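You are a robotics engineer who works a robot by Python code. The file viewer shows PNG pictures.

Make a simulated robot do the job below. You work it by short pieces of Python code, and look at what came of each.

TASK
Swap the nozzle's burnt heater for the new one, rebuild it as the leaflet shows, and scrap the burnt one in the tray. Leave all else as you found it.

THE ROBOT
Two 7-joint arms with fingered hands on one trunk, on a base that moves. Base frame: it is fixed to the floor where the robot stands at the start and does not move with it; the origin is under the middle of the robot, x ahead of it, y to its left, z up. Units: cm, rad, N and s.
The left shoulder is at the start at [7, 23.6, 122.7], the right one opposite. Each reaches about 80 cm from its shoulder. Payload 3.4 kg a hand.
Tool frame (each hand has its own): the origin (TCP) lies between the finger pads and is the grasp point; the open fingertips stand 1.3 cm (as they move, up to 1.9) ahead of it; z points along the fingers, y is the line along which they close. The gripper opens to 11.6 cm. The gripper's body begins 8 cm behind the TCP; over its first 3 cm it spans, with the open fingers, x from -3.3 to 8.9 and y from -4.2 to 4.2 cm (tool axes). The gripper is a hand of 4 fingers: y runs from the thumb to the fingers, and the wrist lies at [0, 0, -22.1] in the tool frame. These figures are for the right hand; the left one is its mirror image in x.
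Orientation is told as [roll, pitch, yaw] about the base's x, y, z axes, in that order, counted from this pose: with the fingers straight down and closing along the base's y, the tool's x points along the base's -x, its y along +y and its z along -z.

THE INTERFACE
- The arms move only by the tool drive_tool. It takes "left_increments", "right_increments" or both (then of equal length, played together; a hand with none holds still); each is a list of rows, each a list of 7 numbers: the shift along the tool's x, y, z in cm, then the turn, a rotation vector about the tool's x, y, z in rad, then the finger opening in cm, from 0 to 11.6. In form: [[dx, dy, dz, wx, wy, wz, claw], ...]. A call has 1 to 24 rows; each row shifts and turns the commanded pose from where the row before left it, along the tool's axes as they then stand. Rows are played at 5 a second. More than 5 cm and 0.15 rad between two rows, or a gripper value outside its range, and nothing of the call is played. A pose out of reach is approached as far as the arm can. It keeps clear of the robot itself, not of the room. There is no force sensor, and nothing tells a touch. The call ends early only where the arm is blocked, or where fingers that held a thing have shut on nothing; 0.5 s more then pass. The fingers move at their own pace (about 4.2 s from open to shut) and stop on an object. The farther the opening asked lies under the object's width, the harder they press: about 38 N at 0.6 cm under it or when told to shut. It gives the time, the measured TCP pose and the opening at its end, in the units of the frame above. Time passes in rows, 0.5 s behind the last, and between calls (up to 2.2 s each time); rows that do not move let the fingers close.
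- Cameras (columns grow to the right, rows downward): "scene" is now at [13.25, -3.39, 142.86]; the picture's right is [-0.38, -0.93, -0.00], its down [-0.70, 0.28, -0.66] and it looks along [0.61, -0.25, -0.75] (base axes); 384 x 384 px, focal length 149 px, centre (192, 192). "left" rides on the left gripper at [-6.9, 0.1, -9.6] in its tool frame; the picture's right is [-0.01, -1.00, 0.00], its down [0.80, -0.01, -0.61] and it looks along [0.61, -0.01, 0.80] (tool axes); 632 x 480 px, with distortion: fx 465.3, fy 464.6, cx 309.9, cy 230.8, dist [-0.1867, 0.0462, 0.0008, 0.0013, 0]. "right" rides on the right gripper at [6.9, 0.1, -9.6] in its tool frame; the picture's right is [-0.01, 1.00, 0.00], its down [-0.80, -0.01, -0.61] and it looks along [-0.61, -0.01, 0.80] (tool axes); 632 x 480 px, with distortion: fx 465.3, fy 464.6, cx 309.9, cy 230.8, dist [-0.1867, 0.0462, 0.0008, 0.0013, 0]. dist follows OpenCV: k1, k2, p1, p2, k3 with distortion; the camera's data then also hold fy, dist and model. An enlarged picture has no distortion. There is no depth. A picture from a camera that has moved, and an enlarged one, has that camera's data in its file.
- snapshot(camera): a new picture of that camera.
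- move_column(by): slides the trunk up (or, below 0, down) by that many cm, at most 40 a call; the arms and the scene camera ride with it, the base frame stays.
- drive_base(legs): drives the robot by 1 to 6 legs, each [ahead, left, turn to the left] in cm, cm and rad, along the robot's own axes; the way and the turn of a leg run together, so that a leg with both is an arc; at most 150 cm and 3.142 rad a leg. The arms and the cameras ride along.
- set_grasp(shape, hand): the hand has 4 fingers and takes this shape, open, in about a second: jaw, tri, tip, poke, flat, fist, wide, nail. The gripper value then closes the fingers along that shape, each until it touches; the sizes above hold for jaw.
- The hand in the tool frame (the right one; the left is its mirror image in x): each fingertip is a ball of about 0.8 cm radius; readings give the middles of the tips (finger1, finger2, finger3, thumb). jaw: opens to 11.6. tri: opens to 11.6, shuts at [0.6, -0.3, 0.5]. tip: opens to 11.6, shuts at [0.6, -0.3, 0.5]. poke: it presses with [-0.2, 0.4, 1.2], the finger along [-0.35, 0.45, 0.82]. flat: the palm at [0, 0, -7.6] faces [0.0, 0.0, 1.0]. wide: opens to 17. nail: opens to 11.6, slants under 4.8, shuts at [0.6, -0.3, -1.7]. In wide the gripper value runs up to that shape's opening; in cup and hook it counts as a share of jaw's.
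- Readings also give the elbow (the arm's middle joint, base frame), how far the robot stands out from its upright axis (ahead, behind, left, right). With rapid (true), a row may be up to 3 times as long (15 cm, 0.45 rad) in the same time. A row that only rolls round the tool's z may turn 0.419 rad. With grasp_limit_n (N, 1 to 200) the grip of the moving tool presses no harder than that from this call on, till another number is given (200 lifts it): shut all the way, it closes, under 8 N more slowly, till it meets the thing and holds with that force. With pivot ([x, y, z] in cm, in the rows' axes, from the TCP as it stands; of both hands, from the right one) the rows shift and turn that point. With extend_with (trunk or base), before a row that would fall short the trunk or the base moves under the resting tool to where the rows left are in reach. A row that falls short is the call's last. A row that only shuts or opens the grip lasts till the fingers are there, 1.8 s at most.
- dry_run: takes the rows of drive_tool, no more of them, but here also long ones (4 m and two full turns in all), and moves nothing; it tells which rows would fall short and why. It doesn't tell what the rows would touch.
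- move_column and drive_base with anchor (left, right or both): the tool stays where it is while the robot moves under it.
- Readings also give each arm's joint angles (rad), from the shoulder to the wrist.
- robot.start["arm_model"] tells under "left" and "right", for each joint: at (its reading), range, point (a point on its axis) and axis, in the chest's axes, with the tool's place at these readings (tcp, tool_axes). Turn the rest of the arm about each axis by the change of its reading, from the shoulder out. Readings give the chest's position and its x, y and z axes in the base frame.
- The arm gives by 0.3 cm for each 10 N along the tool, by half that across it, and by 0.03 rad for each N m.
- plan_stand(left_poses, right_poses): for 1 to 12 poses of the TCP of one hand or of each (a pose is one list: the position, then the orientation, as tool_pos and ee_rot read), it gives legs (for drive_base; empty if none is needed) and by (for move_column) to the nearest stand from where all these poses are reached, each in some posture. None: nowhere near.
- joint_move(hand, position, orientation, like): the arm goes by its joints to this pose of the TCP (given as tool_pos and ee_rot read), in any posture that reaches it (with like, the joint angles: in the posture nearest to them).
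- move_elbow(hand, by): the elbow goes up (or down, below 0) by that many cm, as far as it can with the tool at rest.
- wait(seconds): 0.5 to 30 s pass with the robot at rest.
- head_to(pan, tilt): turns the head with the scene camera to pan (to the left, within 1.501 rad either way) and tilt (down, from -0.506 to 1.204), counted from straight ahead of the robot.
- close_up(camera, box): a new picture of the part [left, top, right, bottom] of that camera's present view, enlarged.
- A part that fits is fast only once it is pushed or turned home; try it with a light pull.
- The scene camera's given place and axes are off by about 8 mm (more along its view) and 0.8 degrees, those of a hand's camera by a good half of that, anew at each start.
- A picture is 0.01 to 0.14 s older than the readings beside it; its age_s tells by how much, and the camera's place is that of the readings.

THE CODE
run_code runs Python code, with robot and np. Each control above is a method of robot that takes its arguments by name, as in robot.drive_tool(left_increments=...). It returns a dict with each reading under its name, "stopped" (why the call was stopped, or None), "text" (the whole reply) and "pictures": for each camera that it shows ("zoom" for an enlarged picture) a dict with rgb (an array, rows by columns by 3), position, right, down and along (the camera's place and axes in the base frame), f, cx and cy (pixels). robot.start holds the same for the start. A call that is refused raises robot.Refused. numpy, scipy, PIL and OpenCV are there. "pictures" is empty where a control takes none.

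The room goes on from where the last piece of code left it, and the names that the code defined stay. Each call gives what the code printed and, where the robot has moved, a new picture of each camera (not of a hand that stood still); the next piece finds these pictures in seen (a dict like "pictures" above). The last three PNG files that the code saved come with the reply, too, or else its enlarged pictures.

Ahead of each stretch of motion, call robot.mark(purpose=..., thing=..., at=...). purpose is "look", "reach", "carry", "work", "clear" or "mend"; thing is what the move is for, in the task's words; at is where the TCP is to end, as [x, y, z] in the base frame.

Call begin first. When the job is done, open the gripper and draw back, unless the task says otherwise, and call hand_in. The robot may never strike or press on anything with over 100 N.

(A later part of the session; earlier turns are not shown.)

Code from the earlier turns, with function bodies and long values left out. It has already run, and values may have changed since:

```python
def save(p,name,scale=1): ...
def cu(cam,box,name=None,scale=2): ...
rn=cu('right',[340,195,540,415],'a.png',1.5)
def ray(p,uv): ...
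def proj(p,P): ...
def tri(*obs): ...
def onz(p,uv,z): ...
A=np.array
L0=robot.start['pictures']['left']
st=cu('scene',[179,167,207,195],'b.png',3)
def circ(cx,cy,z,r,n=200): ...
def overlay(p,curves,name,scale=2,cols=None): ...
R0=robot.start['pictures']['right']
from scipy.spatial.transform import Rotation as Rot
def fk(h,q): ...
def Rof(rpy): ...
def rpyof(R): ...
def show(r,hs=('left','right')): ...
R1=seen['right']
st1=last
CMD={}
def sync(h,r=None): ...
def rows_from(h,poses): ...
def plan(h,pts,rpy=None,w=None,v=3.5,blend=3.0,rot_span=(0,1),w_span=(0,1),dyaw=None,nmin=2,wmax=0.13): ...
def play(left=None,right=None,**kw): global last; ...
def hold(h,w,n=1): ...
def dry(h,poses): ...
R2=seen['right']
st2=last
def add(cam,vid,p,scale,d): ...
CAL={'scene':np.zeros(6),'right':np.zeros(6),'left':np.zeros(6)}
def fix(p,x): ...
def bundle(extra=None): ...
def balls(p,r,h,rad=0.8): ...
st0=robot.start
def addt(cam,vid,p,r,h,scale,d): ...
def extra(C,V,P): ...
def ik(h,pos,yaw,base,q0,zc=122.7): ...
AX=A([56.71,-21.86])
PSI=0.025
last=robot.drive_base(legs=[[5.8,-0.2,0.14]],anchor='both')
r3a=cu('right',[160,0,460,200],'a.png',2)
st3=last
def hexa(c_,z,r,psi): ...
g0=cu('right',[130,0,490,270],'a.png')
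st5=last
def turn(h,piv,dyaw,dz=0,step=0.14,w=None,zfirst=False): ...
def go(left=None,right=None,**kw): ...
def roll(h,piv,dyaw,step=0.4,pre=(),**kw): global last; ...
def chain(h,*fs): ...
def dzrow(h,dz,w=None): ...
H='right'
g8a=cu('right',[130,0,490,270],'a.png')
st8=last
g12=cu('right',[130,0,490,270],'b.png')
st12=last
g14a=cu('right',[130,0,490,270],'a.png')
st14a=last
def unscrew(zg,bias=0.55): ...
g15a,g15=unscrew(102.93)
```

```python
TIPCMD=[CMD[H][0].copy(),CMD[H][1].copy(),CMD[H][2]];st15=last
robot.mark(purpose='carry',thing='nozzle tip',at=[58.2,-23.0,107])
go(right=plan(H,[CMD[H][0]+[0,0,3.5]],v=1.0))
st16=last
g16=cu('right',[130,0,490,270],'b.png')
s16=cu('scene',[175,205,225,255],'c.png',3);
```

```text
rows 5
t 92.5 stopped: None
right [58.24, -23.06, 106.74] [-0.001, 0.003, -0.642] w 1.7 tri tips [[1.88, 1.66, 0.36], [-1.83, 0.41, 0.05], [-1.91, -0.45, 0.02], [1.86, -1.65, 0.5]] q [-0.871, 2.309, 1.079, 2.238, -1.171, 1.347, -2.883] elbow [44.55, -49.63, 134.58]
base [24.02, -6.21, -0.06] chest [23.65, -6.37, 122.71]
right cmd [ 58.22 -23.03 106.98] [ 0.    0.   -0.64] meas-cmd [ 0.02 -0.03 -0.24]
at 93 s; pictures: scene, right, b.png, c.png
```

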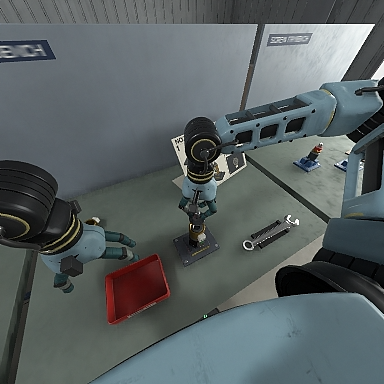

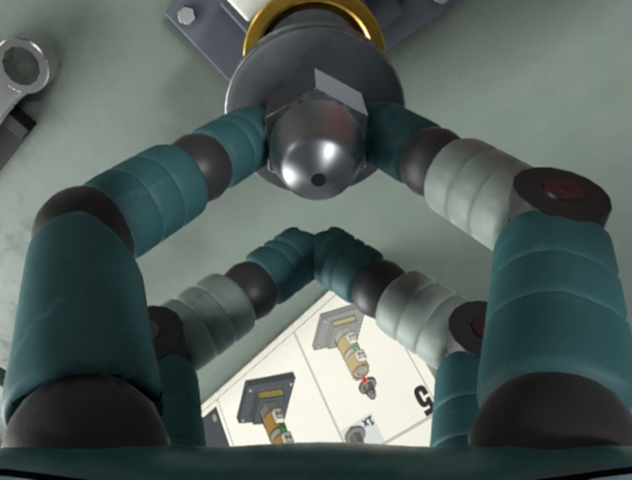

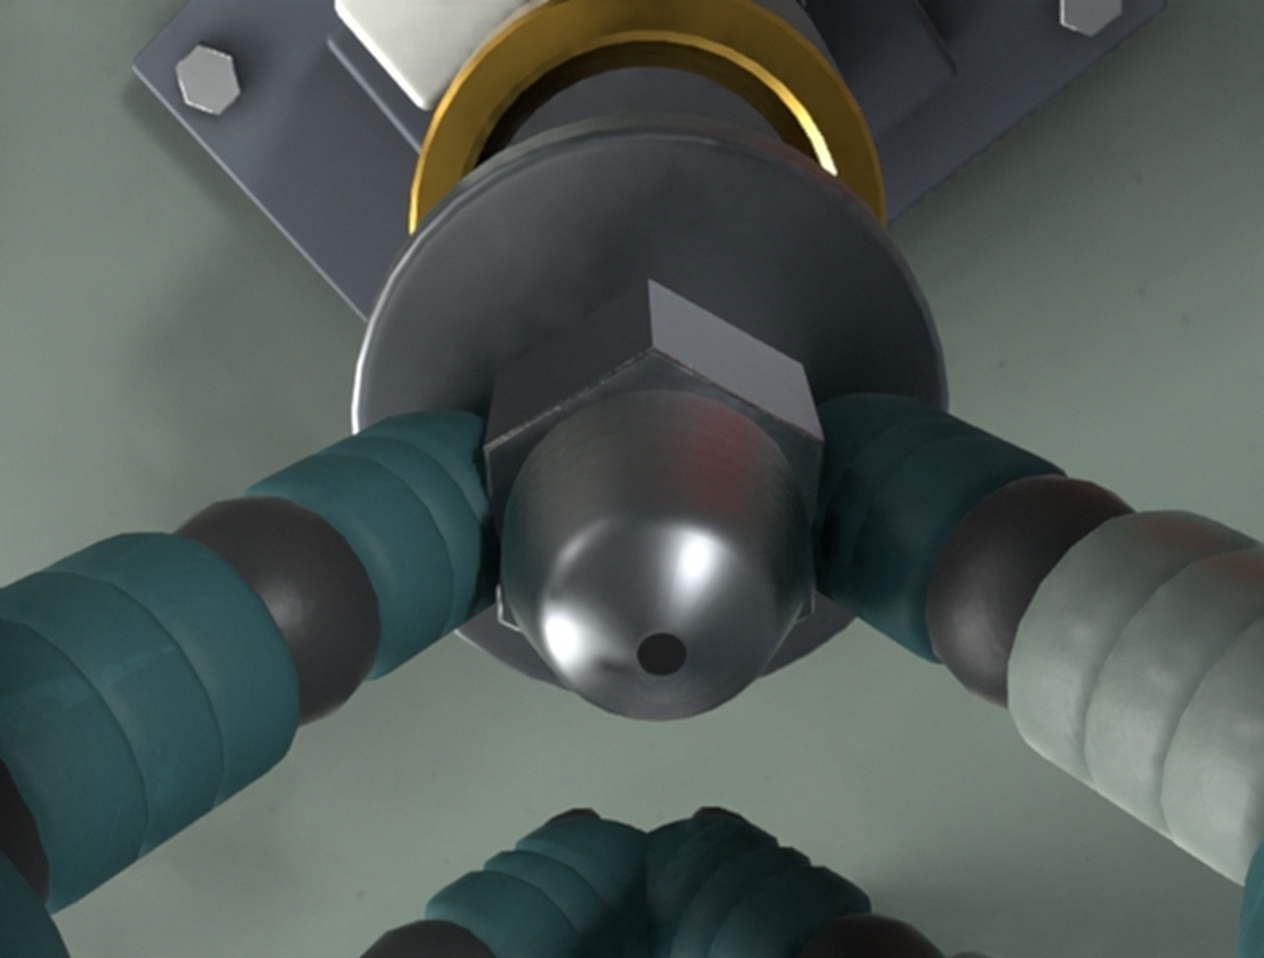

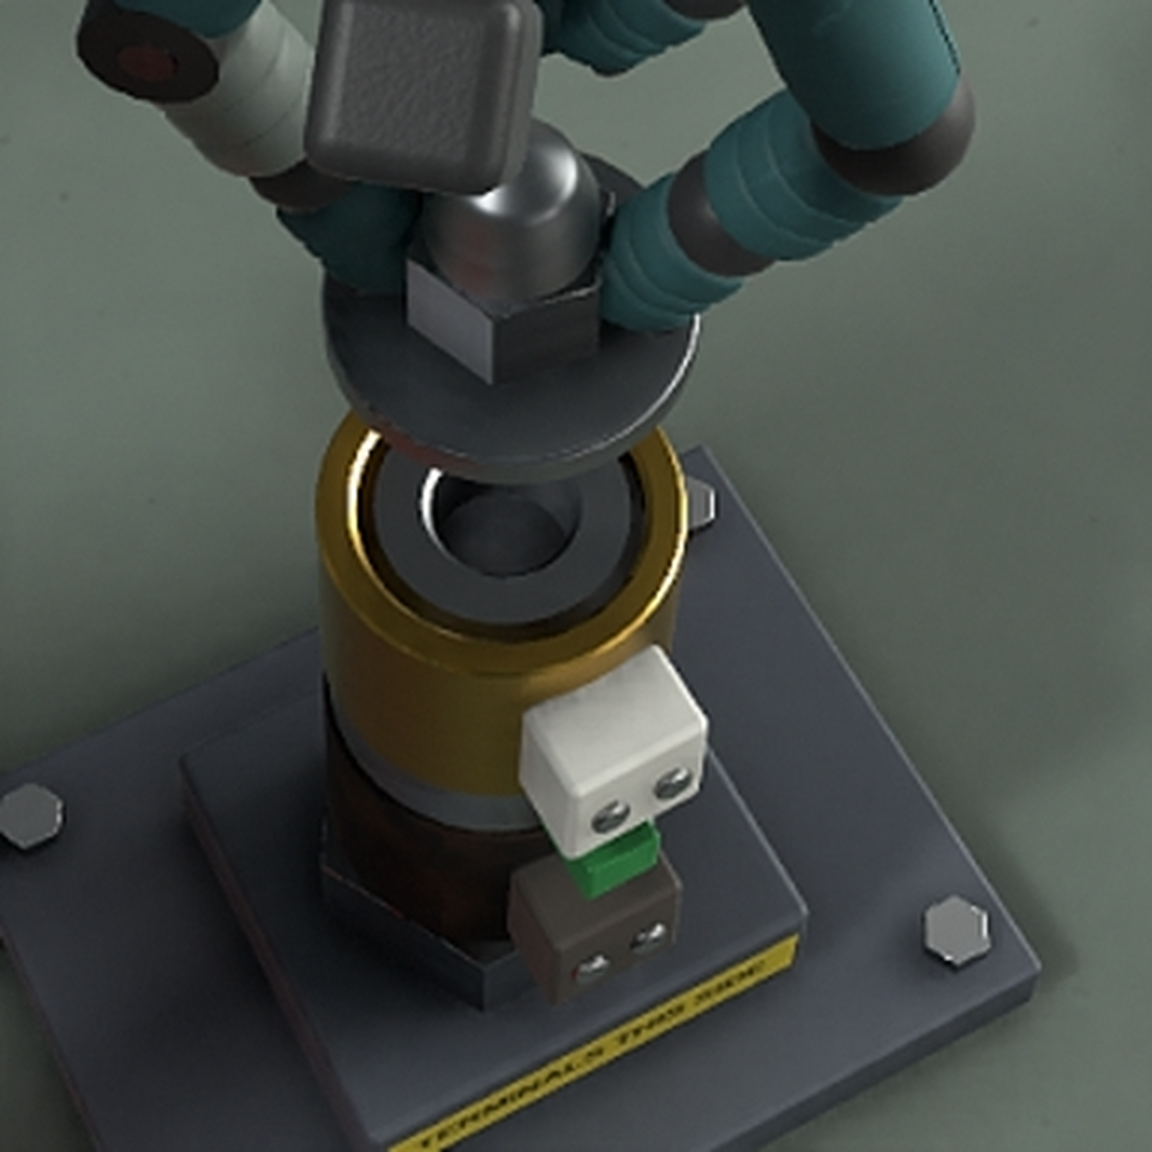

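```python
C,V,P=bundle(extra);CAL.update(C)
def zfit(p,uv,r):
    o,d=ray(p,uv);oo=o[:2]-AX;a=d[:2]@d[:2];b=2*oo@d[:2];cc=oo@oo-r*r;t=(-b-np.sqrt(b*b-4*a*cc))/(2*a);return round((o+t*d)[2],2)
q=fix(st,C['scene']+V['s0'])
print('scene: flange top',zfit(q,A((570,513))/3,2.4),'flange bot',zfit(q,A((570,549))/3,2.4),'heater top',zfit(q,A((570,558))/3,2.55),'heater bot',zfit(q,A((560,817))/3,2.6),'ring bot',zfit(q,A((565,903))/3,2.5))
q2=fix(rn,C['right']+V['r0'])
cs=[circ(*AX,z,r) for z,r in [(100.63,2.4),(100.1,2.6),(96.2,2.6),(95.0,2.5),(91.1,2.6)]]
overlay(q2,cs,'a.png',2.4);overlay(q,cs,'b.png',3)
q3=fix(s16,'scene');overlay(q3,[circ(*AX,100.1,r) for r in (2.6,1.93,1.8,1.0)]+[[P['FR']],[P['BL']]],'c.png',3)
```

```text
cost 46.801114154150994 284
scene [ 3.060e-01  1.917e-01 -7.372e-01  1.140e-02  1.000e-04  7.800e-03] sd [0.107 0.085 0.077 0.002 0.002 0.002]
right [-0.1307  0.4404 -0.5215  0.0052 -0.005   0.0055] sd [0.04  0.033 0.051 0.002 0.002 0.002]
left [ 0.0682 -0.6766  1.0269 -0.0024 -0.0018  0.0034] sd [0.072 0.064 0.059 0.004 0.004 0.003]
BL [ 61.02 -15.35  87.66] [0.07 0.05 0.08]
BR [ 61.31 -28.18  87.66] [0.07 0.05 0.08]
FL [ 52.17 -15.56  87.66] [0.06 0.05 0.08]
FR [ 52.5  -28.38  87.65] [0.06 0.05 0.08]
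bL [ 52.75 -21.46  93.  ] [0.06 0.04 0.08]
bR [ 52.76 -22.49  93.03] [0.06 0.04 0.08]
hFL [ 55.53 -21.22 102.29] [0.05 0.03 0.07]
hFR [ 55.56 -22.57 102.23] [0.05 0.03 0.06]
hL [ 56.72 -20.49 102.21] [0.05 0.03 0.07]
hR [ 56.79 -23.21 102.17] [0.05 0.03 0.07]
hbFR [ 55.57 -22.57 100.64] [0.05 0.03 0.07]
pFRb [ 51.49 -29.42  85.96] [0.07 0.05 0.09]
ring [ 47.16 -38.95  88.44] [0.07 0.06 0.1 ]
tip [ 56.74 -21.85 103.93] [0.05 0.03 0.06]
wL [ 52.76 -21.45  98.21] [0.05 0.04 0.07]
wR [ 52.78 -22.46  98.22] [0.05 0.04 0.07]
scene: flange top 100.62 flange bot 100.12 heater top 100.14 heater bot 96.39 ring bot 94.95
at 93 s; pictures: a.png, b.png, c.png
```

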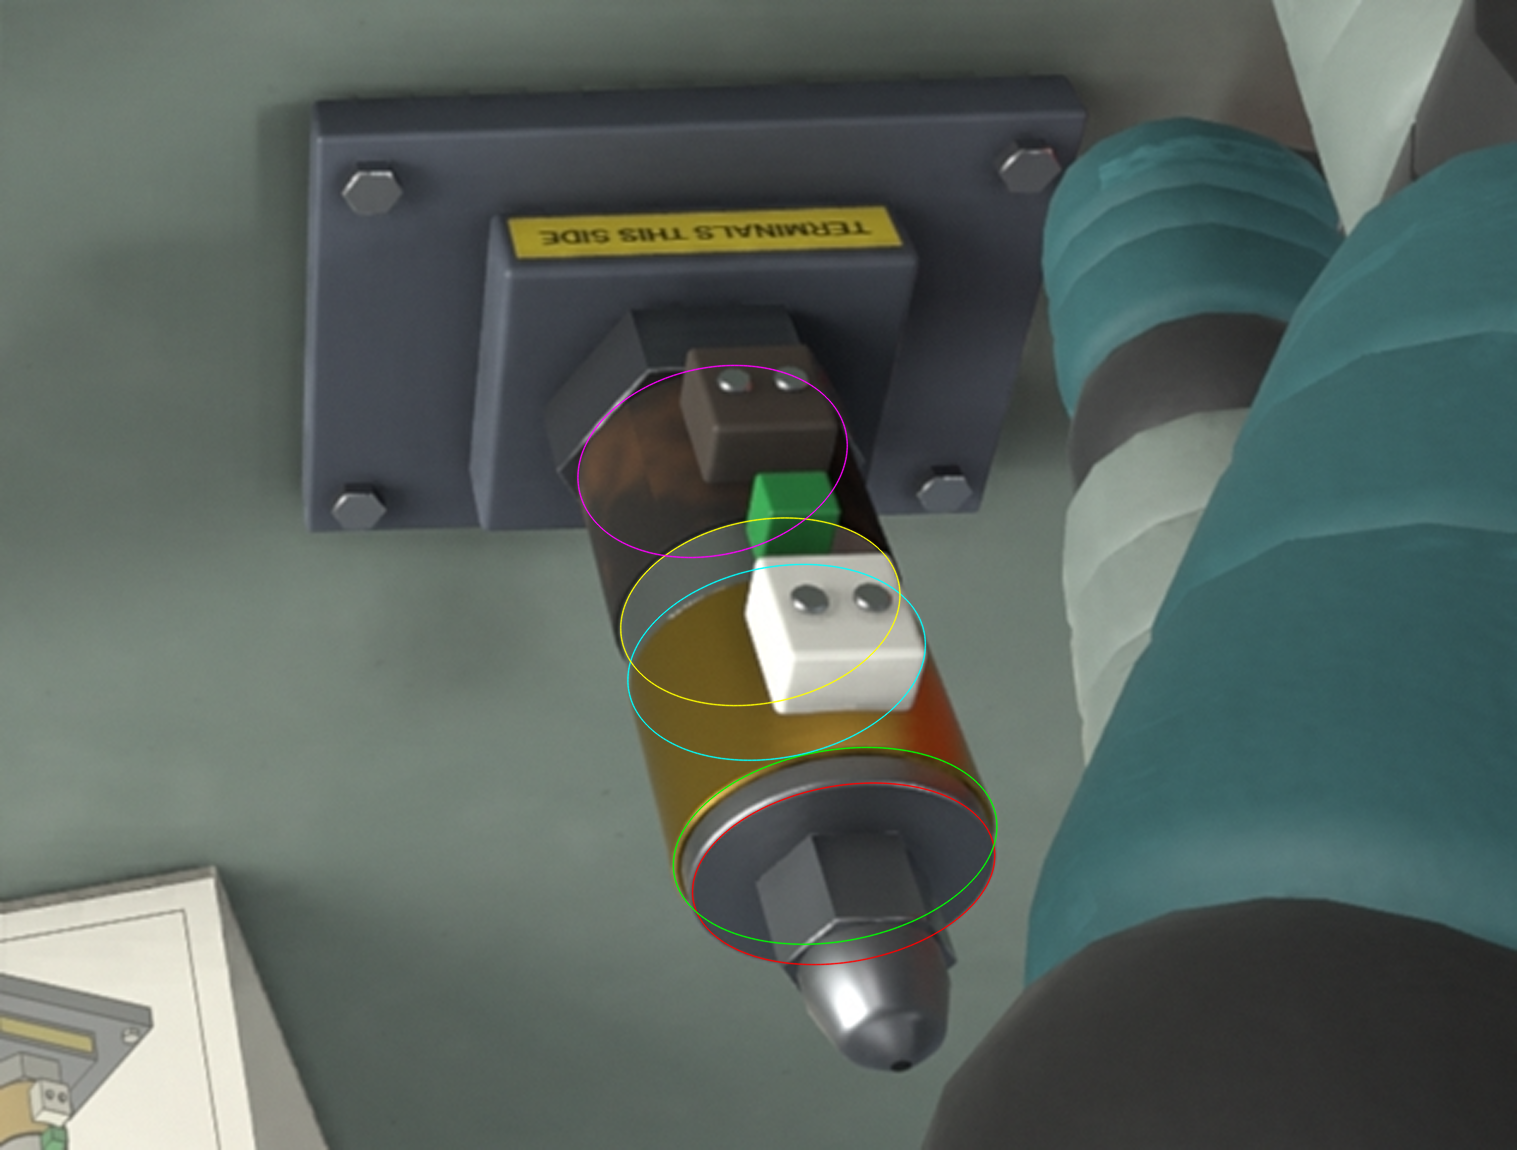

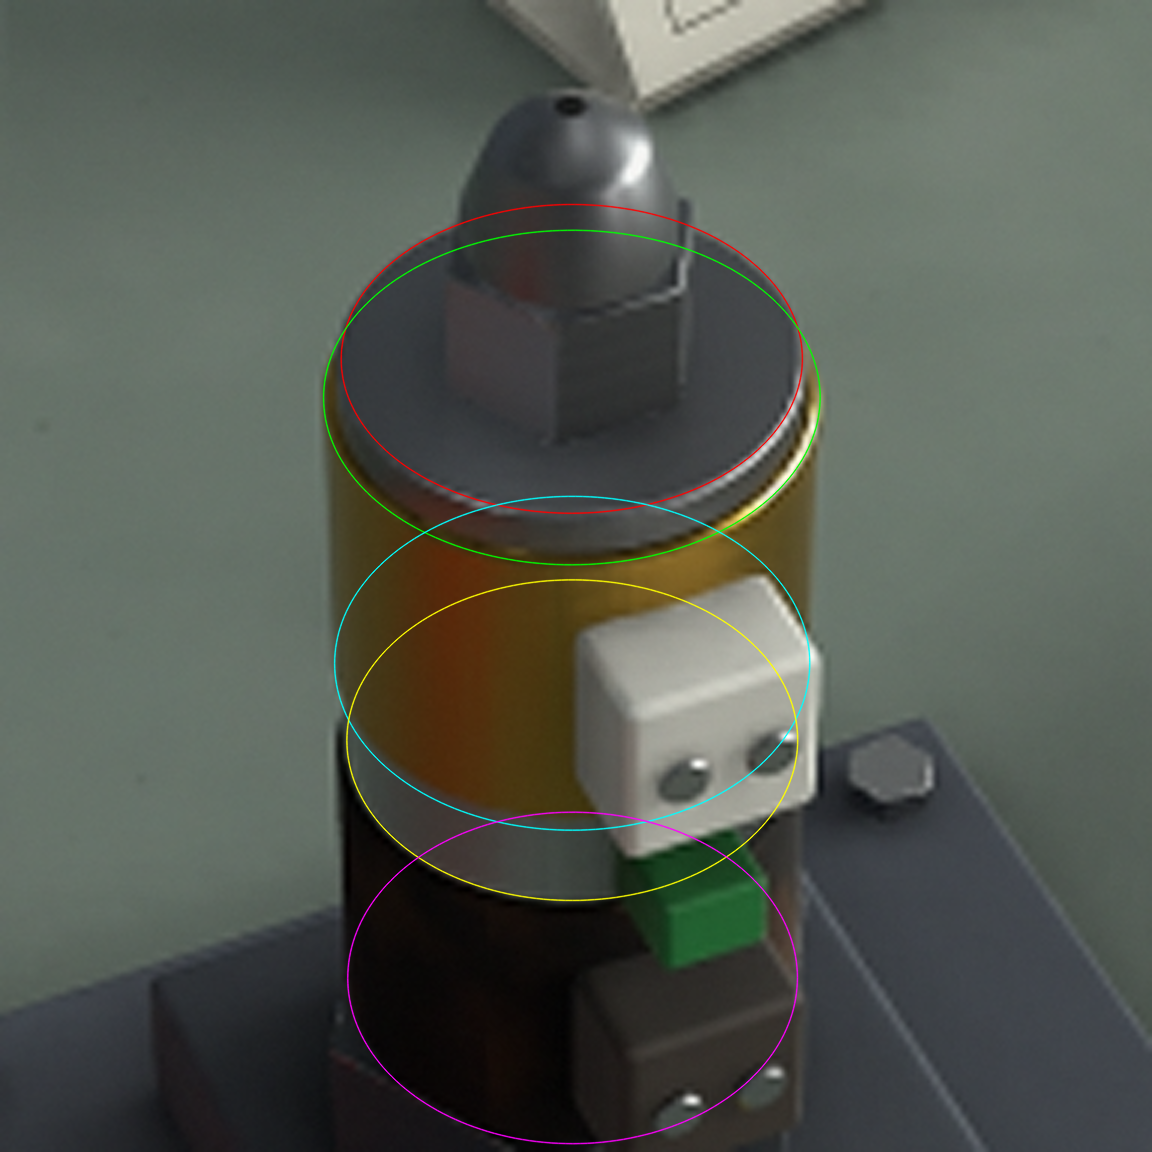

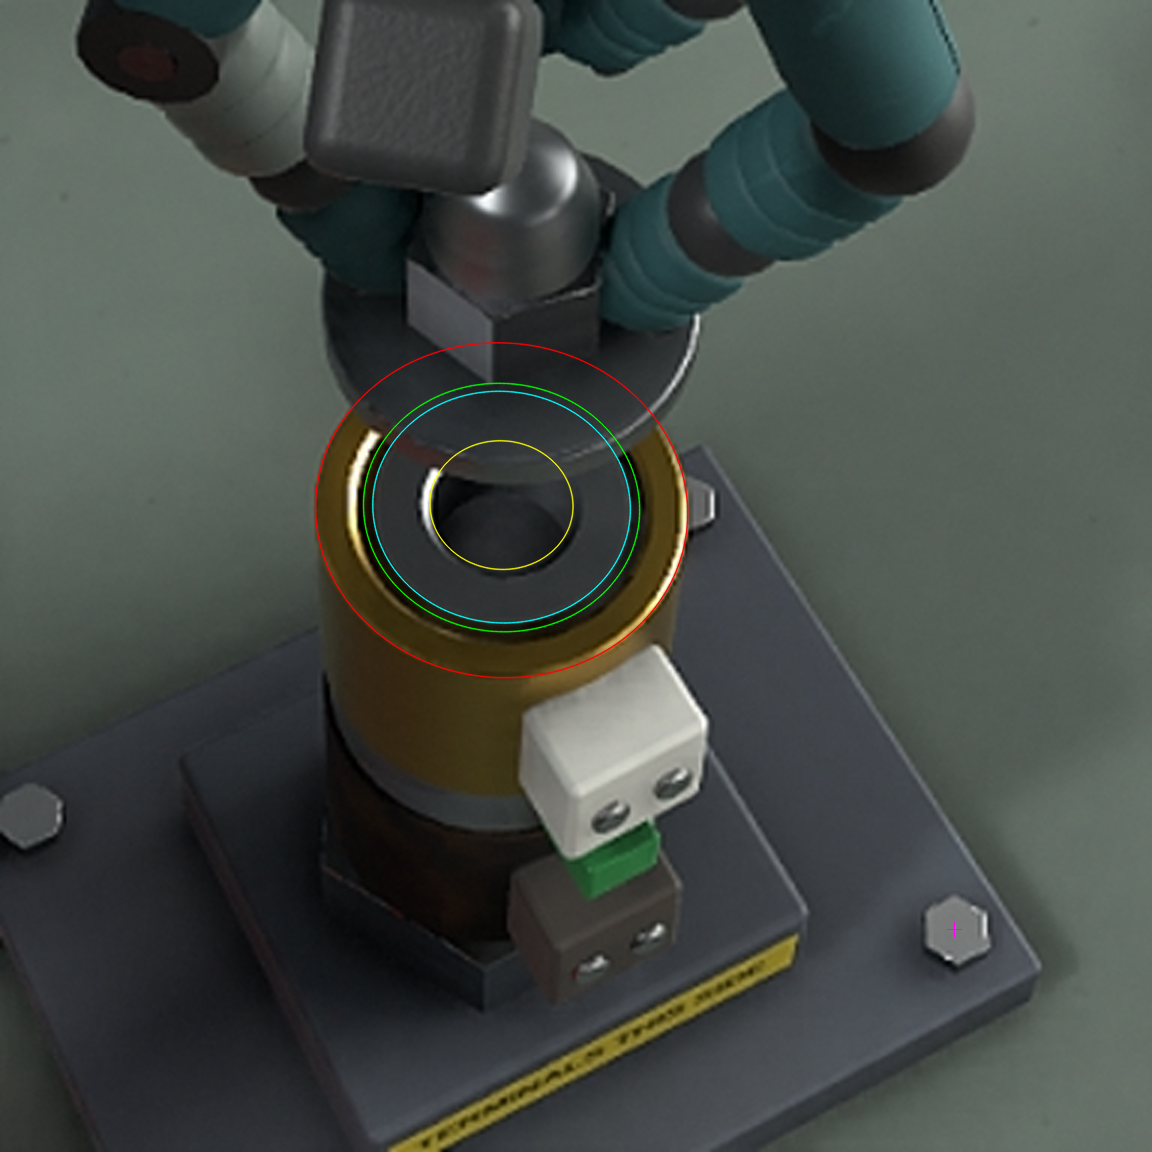

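```python
AX=A([56.74,-21.85]);ZT=85.97
Lh='left'
pr=plan(H,[[59,-44,107]],dyaw=-0.75,v=3.0)
pl=plan(Lh,[[56.4,-19,108],[*AX,104]],rpy=[0,0,PSI],w=5.9,v=2.7,blend=6,w_span=(0,0.8))
pr+=[pr[-1]]*(len(pl)-len(pr))
robot.mark(purpose='reach',thing='upper heater',at=[*AX,104])
go(left=pl,right=pr)
st17=last
l17=cu('left',[110,0,510,300]);q=fix(l17,'left')
overlay(q,[circ(*AX,100.12,r) for r in (2.6,1.93,1.8,1.0)]+[[P[k]] for k in('FL','FR','BL','BR')]+balls(q,last,'left'),'a.png')
g17=cu('right',[130,0,490,270],'b.png',1)
```

```text
rows 14
t 96.6 stopped: None
left [56.91, -21.88, 104.06] [0.005, 0.001, 0.019] w 5.88 jaw tips [[-1.88, 3.65, 0.47], [1.94, 3.63, 0.55], [1.88, -3.74, 0.44], [-1.85, -3.81, 0.55]] q [1.606, -0.138, -1.491, 1.518, -1.539, 1.651, 0.168] elbow [58.08, 8.5, 123.68]
right [59.06, -44.02, 106.91] [-0.004, 0.002, -1.391] w 1.7 tri tips [[1.88, 1.66, 0.36], [-1.83, 0.41, 0.05], [-1.91, -0.45, 0.02], [1.94, -1.62, 0.37]] q [-0.674, 1.656, 0.864, 2.126, -1.414, 1.695, -2.752] elbow [32.28, -57.84, 124.63]
base [24.02, -6.21, -0.06] chest [23.86, -6.51, 122.65]
left cmd [ 56.74 -21.85 104.  ] [0.    0.    0.025] meas-cmd [ 0.17 -0.03  0.06]
right cmd [ 59. -44. 107.] [ 0.    0.   -1.39] meas-cmd [ 0.06 -0.02 -0.09]
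at 97 s; pictures: scene, right, left, a.png, b.png
```

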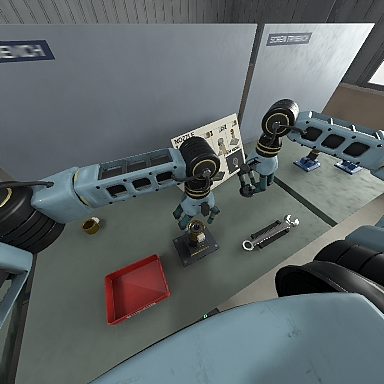

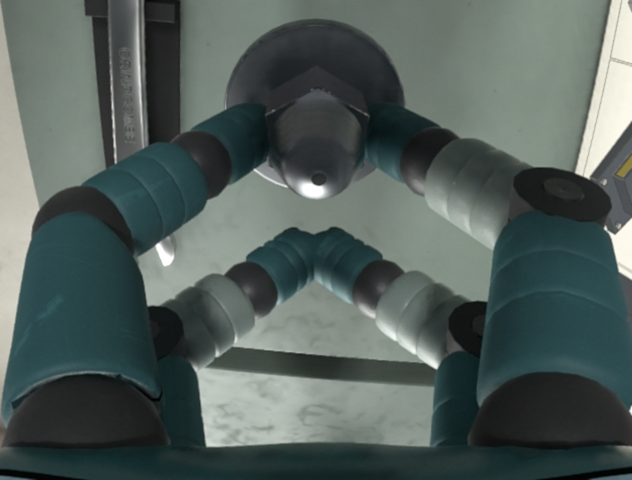

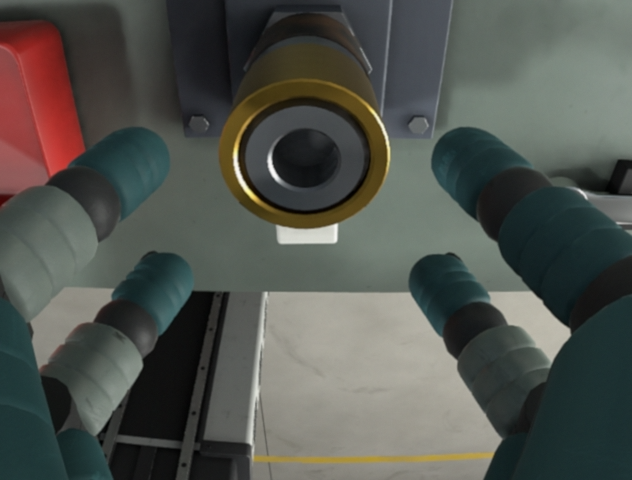

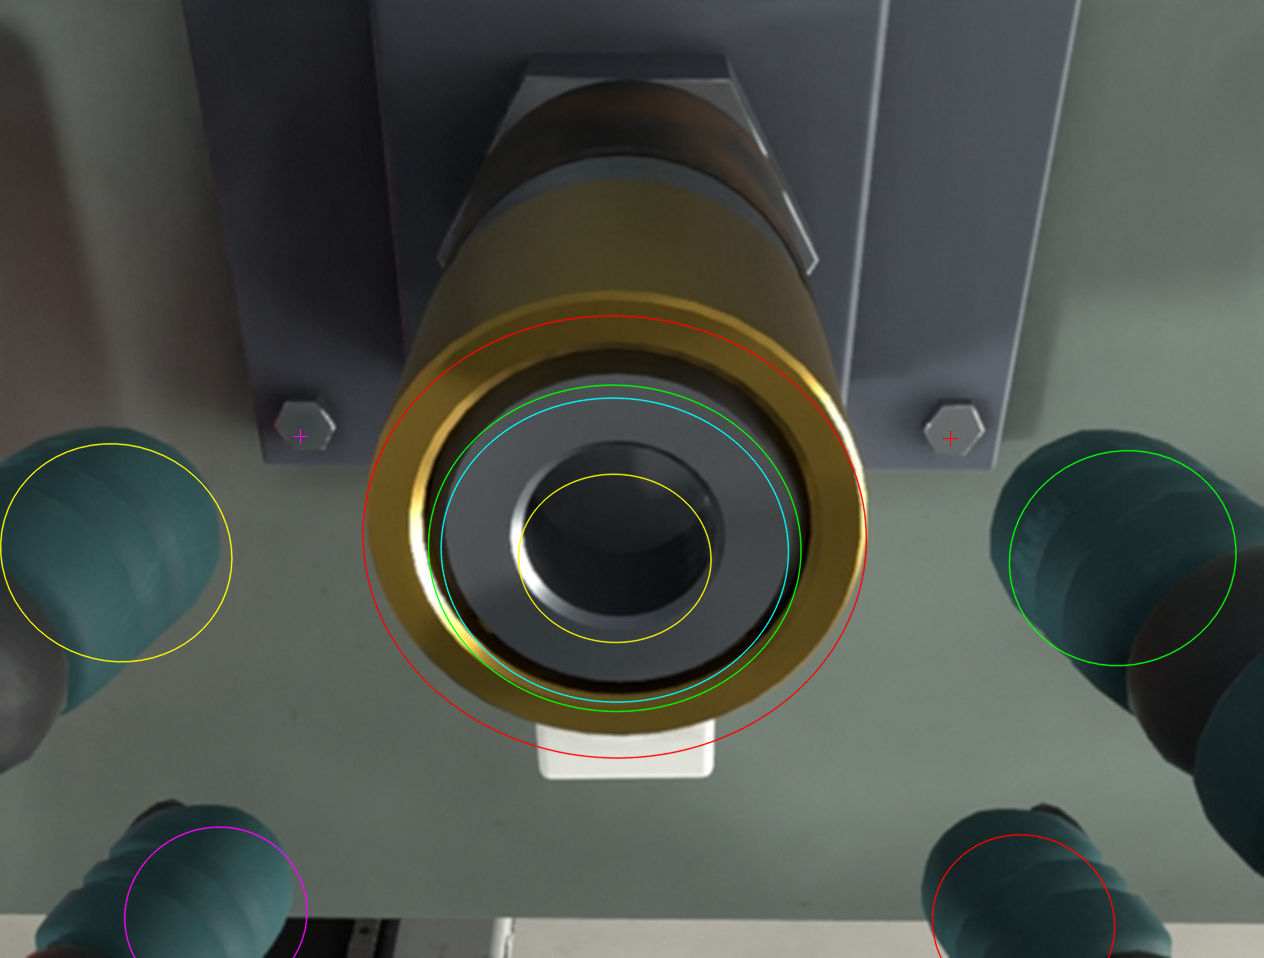

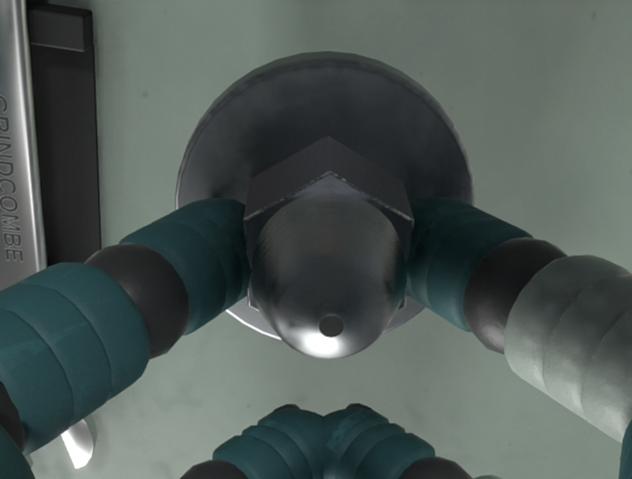

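```python
uvb=proj(q,[*AX,100.12])[0]*2+A([3,-24])
add('left','l1',l17,2,dict(FL=(305,425),FR=(954,429)))
addt('left','l1',l17,st17,'left',2,{0:(104,537),3:(1104,537),1:(205,893),2:(1012,896)})
FOBS=[('left','l1',l17,A([0,0,-3.81]),uvb/2)]
def extra2(C,V,P):
    res=extra(C,V,P)
    for cam,vid,p,off,uv in FOBS:
        q=fix(p,C[cam]+V[vid]);X=P['tip']+off;d=np.linalg.norm(X-q['position']);res+=list((proj(q,X)[0]-uv)/p['f']*d/0.025)
    return res
C,V,P=bundle(extra2);CAL.update(C);print(V['l1'].round(3))
robot.mark(purpose='reach',thing='upper heater',at=[*AX,99.0])
go(left=plan(Lh,[[AX[0]+0.02,AX[1],99.0]],v=1.8))
st18=last
BOXL=[110,40,510,340]
l18=cu('left',BOXL);q=fix(l18,'left')
def ovl(p,name,curves=None):
    q=fix(p,'left');overlay(q,(curves or [circ(*AX,100.12,r) for r in (2.6,1.8,1.0)])+[[P[k]] for k in('FL','FR')]+balls(q,last,'left'),name)
ovl(l18,'a.png')
```

```text
cost 58.84852216197119 304
scene [ 0.2676  0.1846 -0.725   0.0112  0.0008  0.0076] sd [0.1   0.082 0.075 0.002 0.002 0.002]
right [-0.1459  0.4415 -0.4917  0.0056 -0.0052  0.0055] sd [0.038 0.033 0.048 0.002 0.002 0.002]
left [ 1.4060e-01 -5.4410e-01  1.0241e+00  2.0000e-04 -3.8000e-03 -1.0000e-04] sd [0.044 0.049 0.047 0.003 0.002 0.002]
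BL [ 61.06 -15.37  87.57] [0.06 0.05 0.07]
BR [ 61.36 -28.21  87.57] [0.07 0.05 0.07]
FL [ 52.2  -15.58  87.57] [0.05 0.04 0.07]
FR [ 52.53 -28.41  87.57] [0.05 0.04 0.07]
bL [ 52.79 -21.48  92.93] [0.05 0.04 0.07]
bR [ 52.8  -22.52  92.95] [0.05 0.04 0.06]
hFL [ 55.57 -21.24 102.22] [0.04 0.03 0.05]
hFR [ 55.6  -22.59 102.16] [0.04 0.03 0.05]
hL [ 56.76 -20.51 102.14] [0.04 0.03 0.05]
hR [ 56.83 -23.23 102.1 ] [0.04 0.03 0.05]
hbFR [ 55.61 -22.59 100.57] [0.04 0.03 0.06]
pFRb [ 51.52 -29.45  85.88] [0.06 0.05 0.08]
ring [ 47.18 -38.99  88.37] [0.06 0.05 0.09]
tip [ 56.8  -21.87 103.86] [0.04 0.03 0.05]
wL [ 52.8  -21.47  98.14] [0.05 0.03 0.06]
wR [ 52.81 -22.48  98.14] [0.05 0.03 0.06]
[-0.028  0.044  0.002 -0.001 -0.001 -0.   ]
rows 4
t 97.9 stopped: None
left [56.71, -21.88, 98.93] [0.005, 0.002, 0.019] w 5.88 jaw tips [[-1.88, 3.65, 0.47], [1.94, 3.63, 0.55], [1.88, -3.74, 0.44], [-1.85, -3.81, 0.55]] q [1.532, -0.136, -1.581, 1.525, -1.606, 1.566, 0.169] elbow [58.04, 8.89, 121.74]
base [24.02, -6.21, -0.06] chest [23.86, -6.51, 122.66]
left cmd [ 56.76 -21.85  99.  ] [0.    0.    0.025] meas-cmd [-0.05 -0.03 -0.07]
at 98 s; pictures: scene, left, a.png
```

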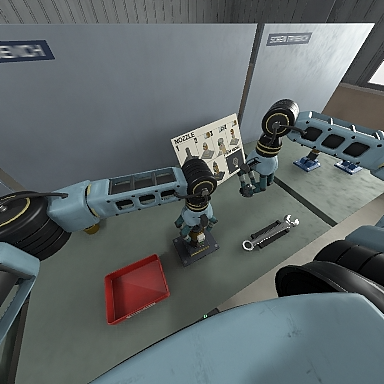

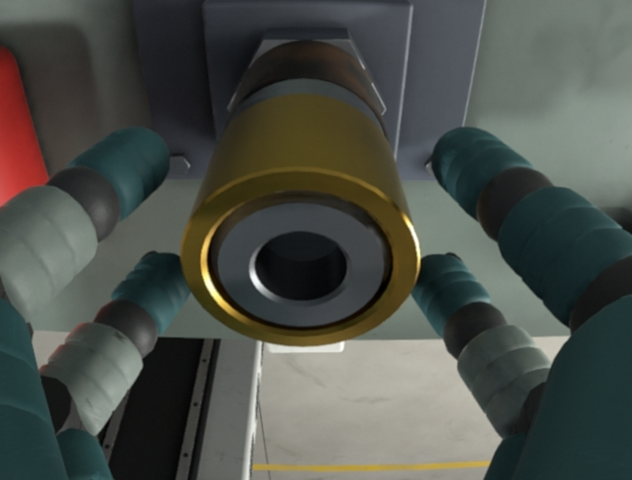

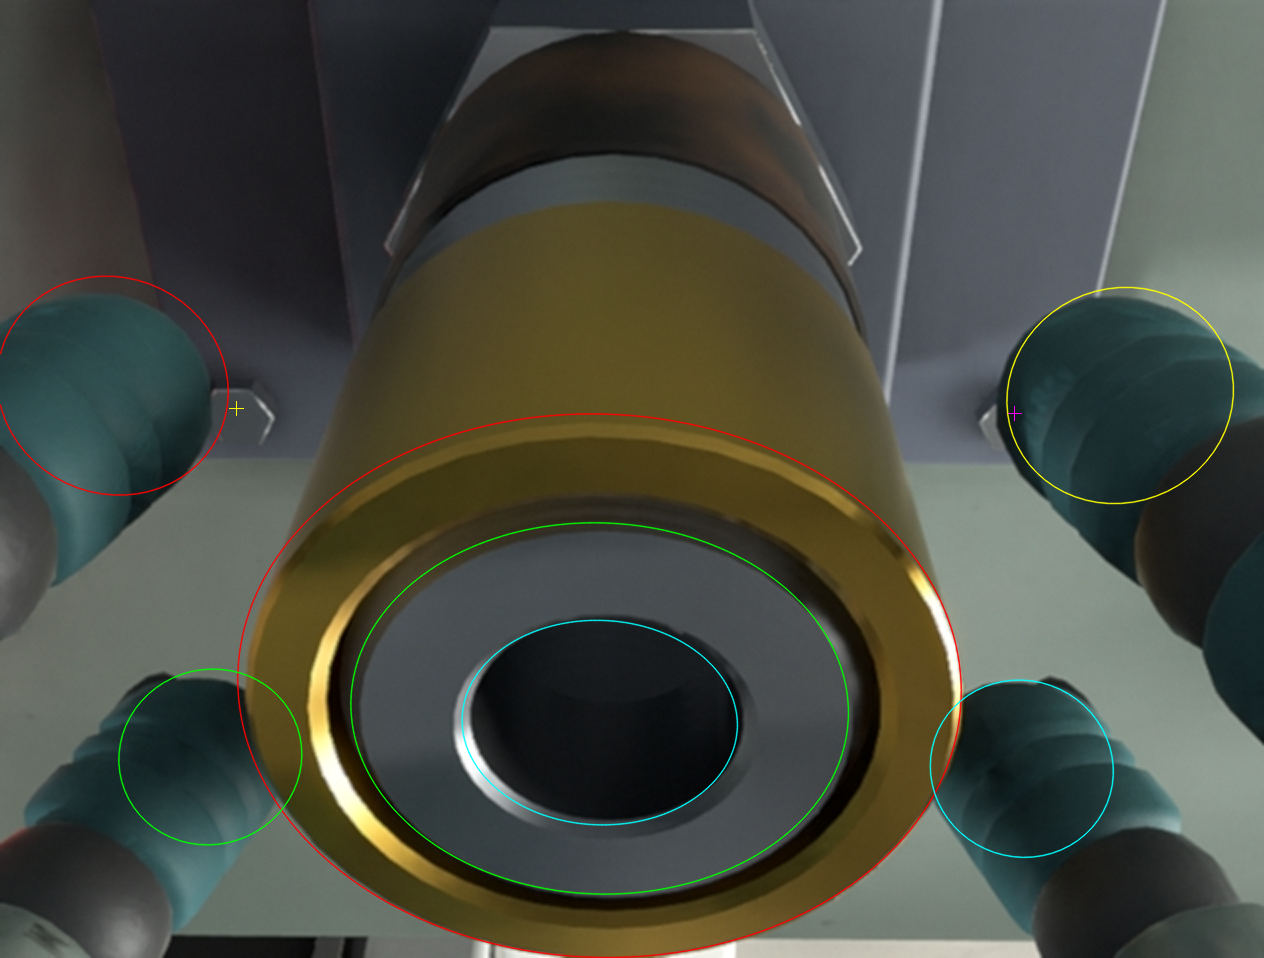

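```python
robot.mark(purpose='carry',thing='upper heater',at=[*AX,103.8])
go(left=hold(Lh,3.2,2),grasp_limit_n=20)
l19=cu('left',BOXL);st19=last;ovl(l19,'a.png')
go(left=plan(Lh,[CMD[Lh][0]+[0,0,4.8]],v=1.2))
l20=cu('left',BOXL);st20=last;ovl(l20,'b.png')
BOXS=[170,205,226,261]
s20=cu('scene',BOXS,'c.png',3)
```

```text
rows 2
t 99.4 stopped: None
left [56.72, -21.89, 98.88] [0.005, 0.002, 0.019] w 3.48 jaw tips [[-1.88, 2.4, 0.45], [1.95, 2.42, 0.4], [1.96, -2.4, 0.38], [-1.9, -2.31, 0.48]] q [1.532, -0.134, -1.583, 1.525, -1.607, 1.566, 0.169] elbow [58.04, 8.89, 121.74]
base [24.02, -6.21, -0.06] chest [23.87, -6.53, 122.65]
left cmd [ 56.76 -21.85  99.  ] [0.    0.    0.025] meas-cmd [-0.04 -0.04 -0.12]
rows 6
t 101.2 stopped: None
left [56.85, -21.81, 104.0] [0.005, 0.001, 0.019] w 3.48 jaw tips [[-1.88, 2.4, 0.45], [1.95, 2.42, 0.4], [1.96, -2.4, 0.38], [-1.9, -2.31, 0.48]] q [1.609, -0.136, -1.496, 1.518, -1.538, 1.646, 0.168] elbow [57.77, 8.51, 123.86]
base [24.02, -6.21, -0.06] chest [23.88, -6.53, 122.65]
left cmd [ 56.76 -21.85 103.8 ] [0.    0.    0.025] meas-cmd [0.09 0.04 0.2 ]
at 101 s; pictures: scene, left, a.png, b.png, c.png
```

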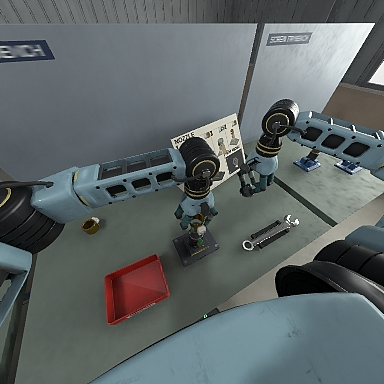

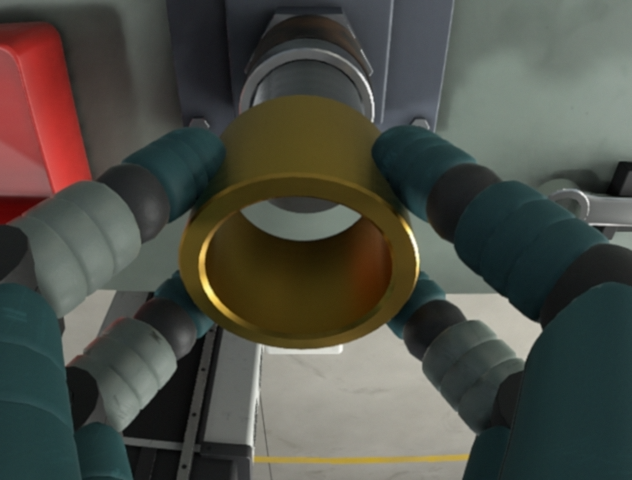

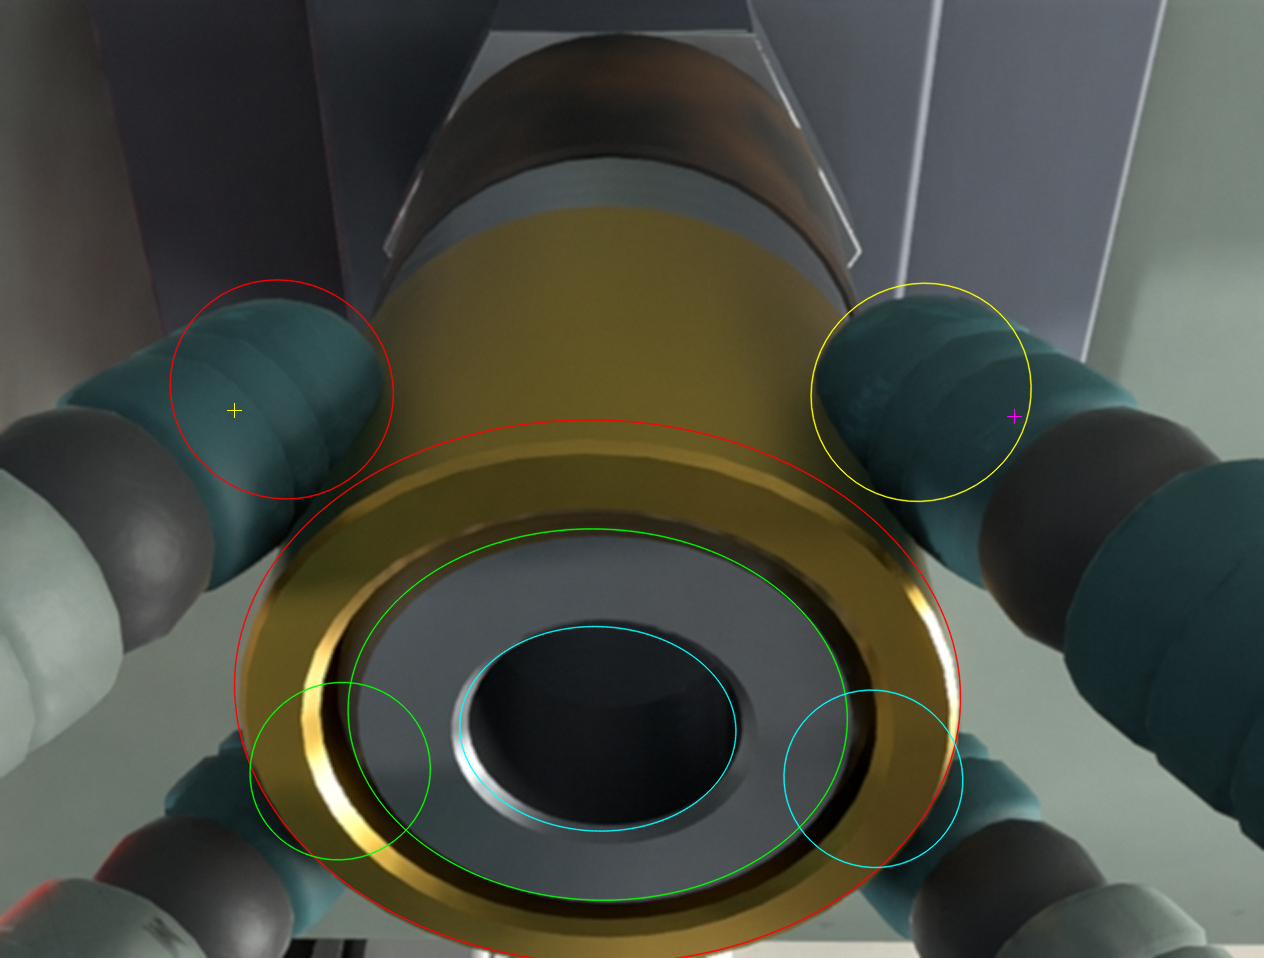

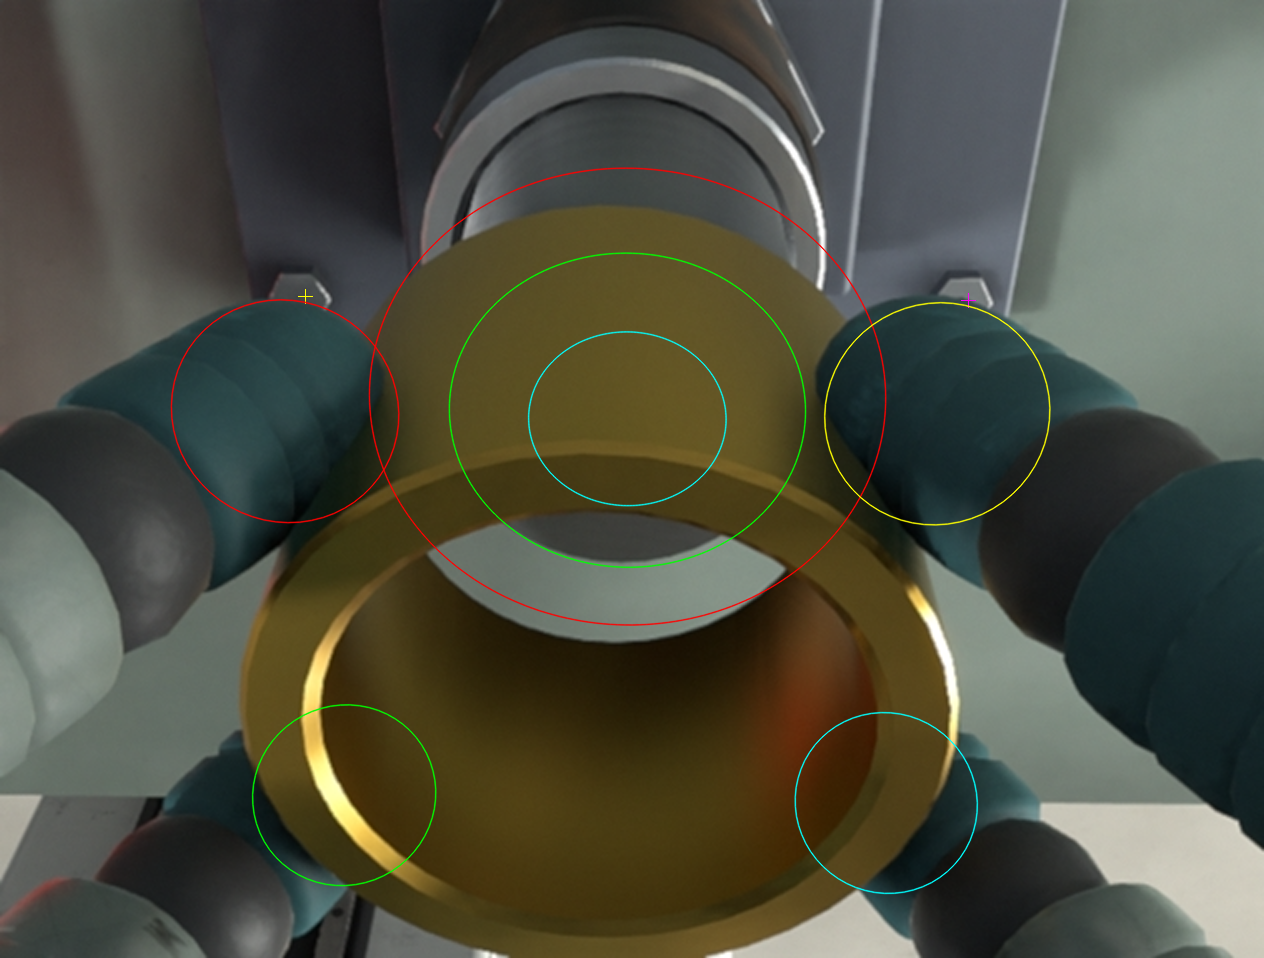

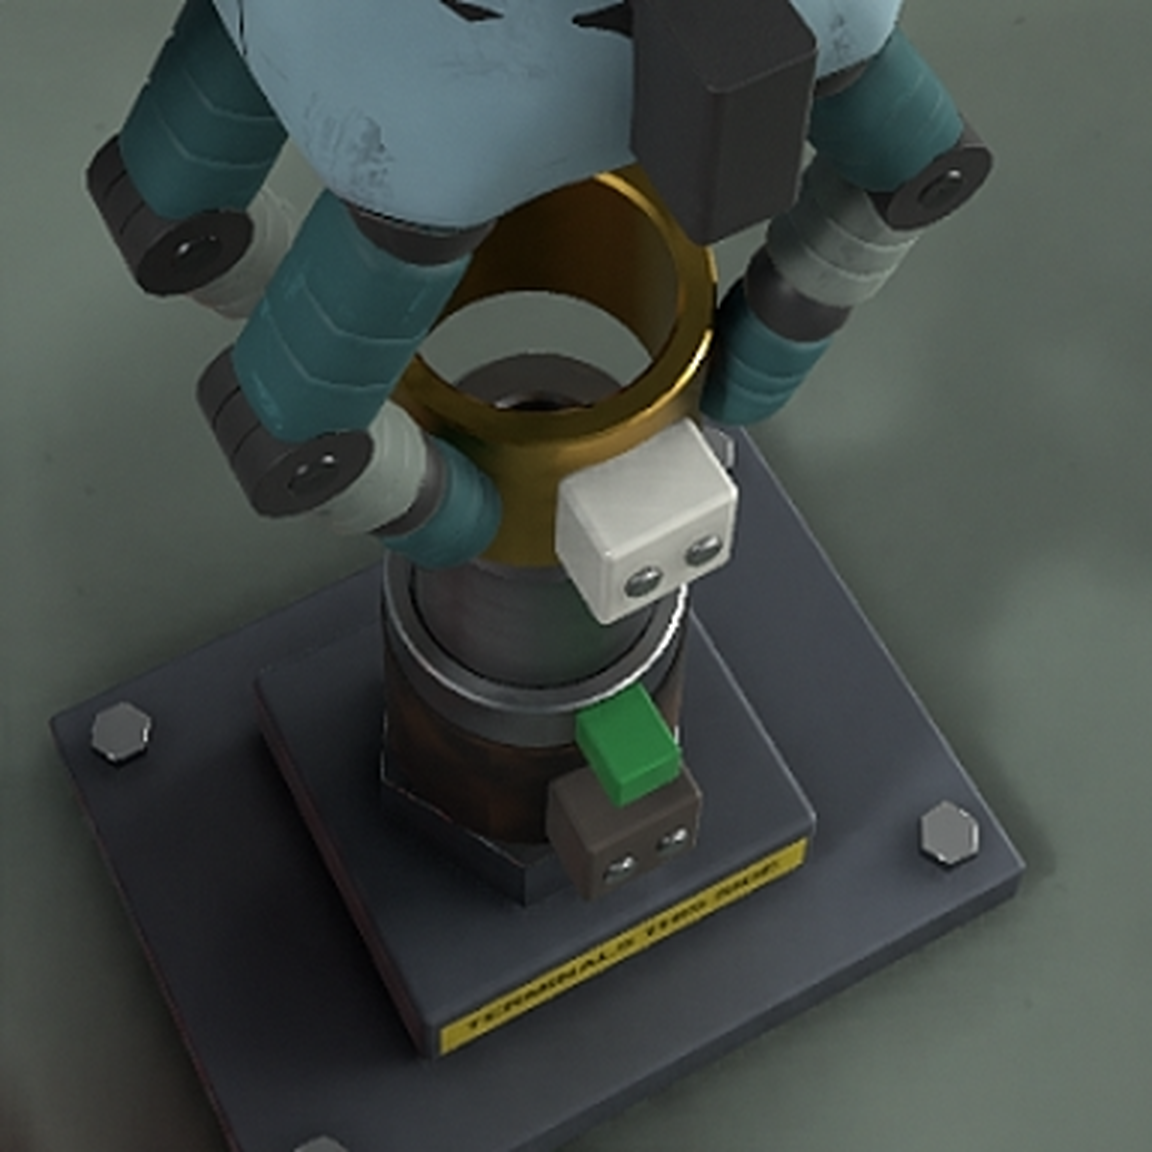

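```python
def camM(p): 
    U,_,Vt=np.linalg.svd(np.stack([p['right'],p['down'],p['along']],1));return U@Vt
EX={}
for h,prs in (('left',[(L0,st0),(l17,st17),(l18,st18),(l19,st19),(l20,st20)]),('right',[(R0,st0),(R1,st1),(R2,st2),(r3a,st3),(g0,st5),(g8a,st8),(g12,st12),(g14a,st14a),(g15,st15),(g16,st16),(g17,st17)])):
    offs=A([Rof(r[h+'_ee_rot']).T@(p['position']-A(r[h+'_tool_pos'])) for p,r in prs])
    Rs=Rot.from_matrix([Rof(r[h+'_ee_rot']).T@camM(p) for p,r in prs]);EX[h]=(offs.mean(0),Rs.mean().as_matrix())
    print(h,offs.round(2).tolist(),(Rs*Rs.mean().inv()).as_rotvec().std(0))
def toolcam(h,p):
    R=camM(p)@EX[h][1].T;return (p['position']-R@EX[h][0]).round(2),rpyof(R).round(4)
for p in (l17,l18,l19,l20): print(toolcam('left',p))
SA=A([69.5,-13.0]);SB=A([69.5,0.0])
robot.mark(purpose='carry',thing='upper heater',at=[*SA,88.65])
go(left=plan(Lh,[[*SA,104.3],[*SA,88.65]],v=2.4,blend=7,nmin=18))
l21=cu('left',BOXL,'a.png');print(toolcam('left',l21))
cu('scene',[135,185,195,245],'c.png',3);
```

```text
left [[-6.91, -0.07, -9.78], [-6.99, -0.04, -9.51], [-6.94, -0.01, -9.73], [-6.94, -0.01, -9.73], [-6.96, 0.04, -9.47]] [0.00075757 0.00078028 0.00132643]
right [[6.98, 0.06, -9.63], [6.79, 0.03, -9.53], [6.89, 0.15, -9.58], [6.87, 0.07, -9.6], [7.05, 0.08, -9.69], [6.92, -0.11, -9.6], [6.95, 0.11, -9.61], [7.05, 0.12, -9.43], [6.78, 0.09, -9.54], [6.81, 0.04, -9.64], [6.91, -0.04, -9.57]] [0.00123497 0.00078482 0.00157356]
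(array([ 56.94, -21.9 , 103.93]), array([0.0047, 0.0023, 0.0194]))
(array([ 56.7 , -21.88,  99.02]), array([0.0052, 0.0023, 0.02  ]))
(array([ 56.71, -21.89,  98.97]), array([0.0051, 0.0019, 0.0201]))
(array([ 56.87, -21.73, 103.82]), array([0.0062, 0.0002, 0.019 ]))
rows 18
t 105.4 stopped: None
left [69.47, -12.84, 88.67] [0.005, 0.002, 0.019] w 3.47 jaw tips [[-1.88, 2.4, 0.45], [1.95, 2.42, 0.4], [1.96, -2.4, 0.38], [-1.89, -2.41, 0.49]] q [1.368, 0.101, -1.684, 1.321, -1.735, 1.396, -0.244] elbow [58.67, 15.36, 116.88]
base [24.02, -6.21, -0.06] chest [23.92, -6.62, 122.53]
left cmd [ 69.5  -13.    88.65] [0.    0.    0.025] meas-cmd [-0.03  0.16  0.02]
(array([ 69.49, -12.89,  88.59]), array([0.0067, 0.0026, 0.0172]))
at 105 s; pictures: scene, left, a.png, c.png
```

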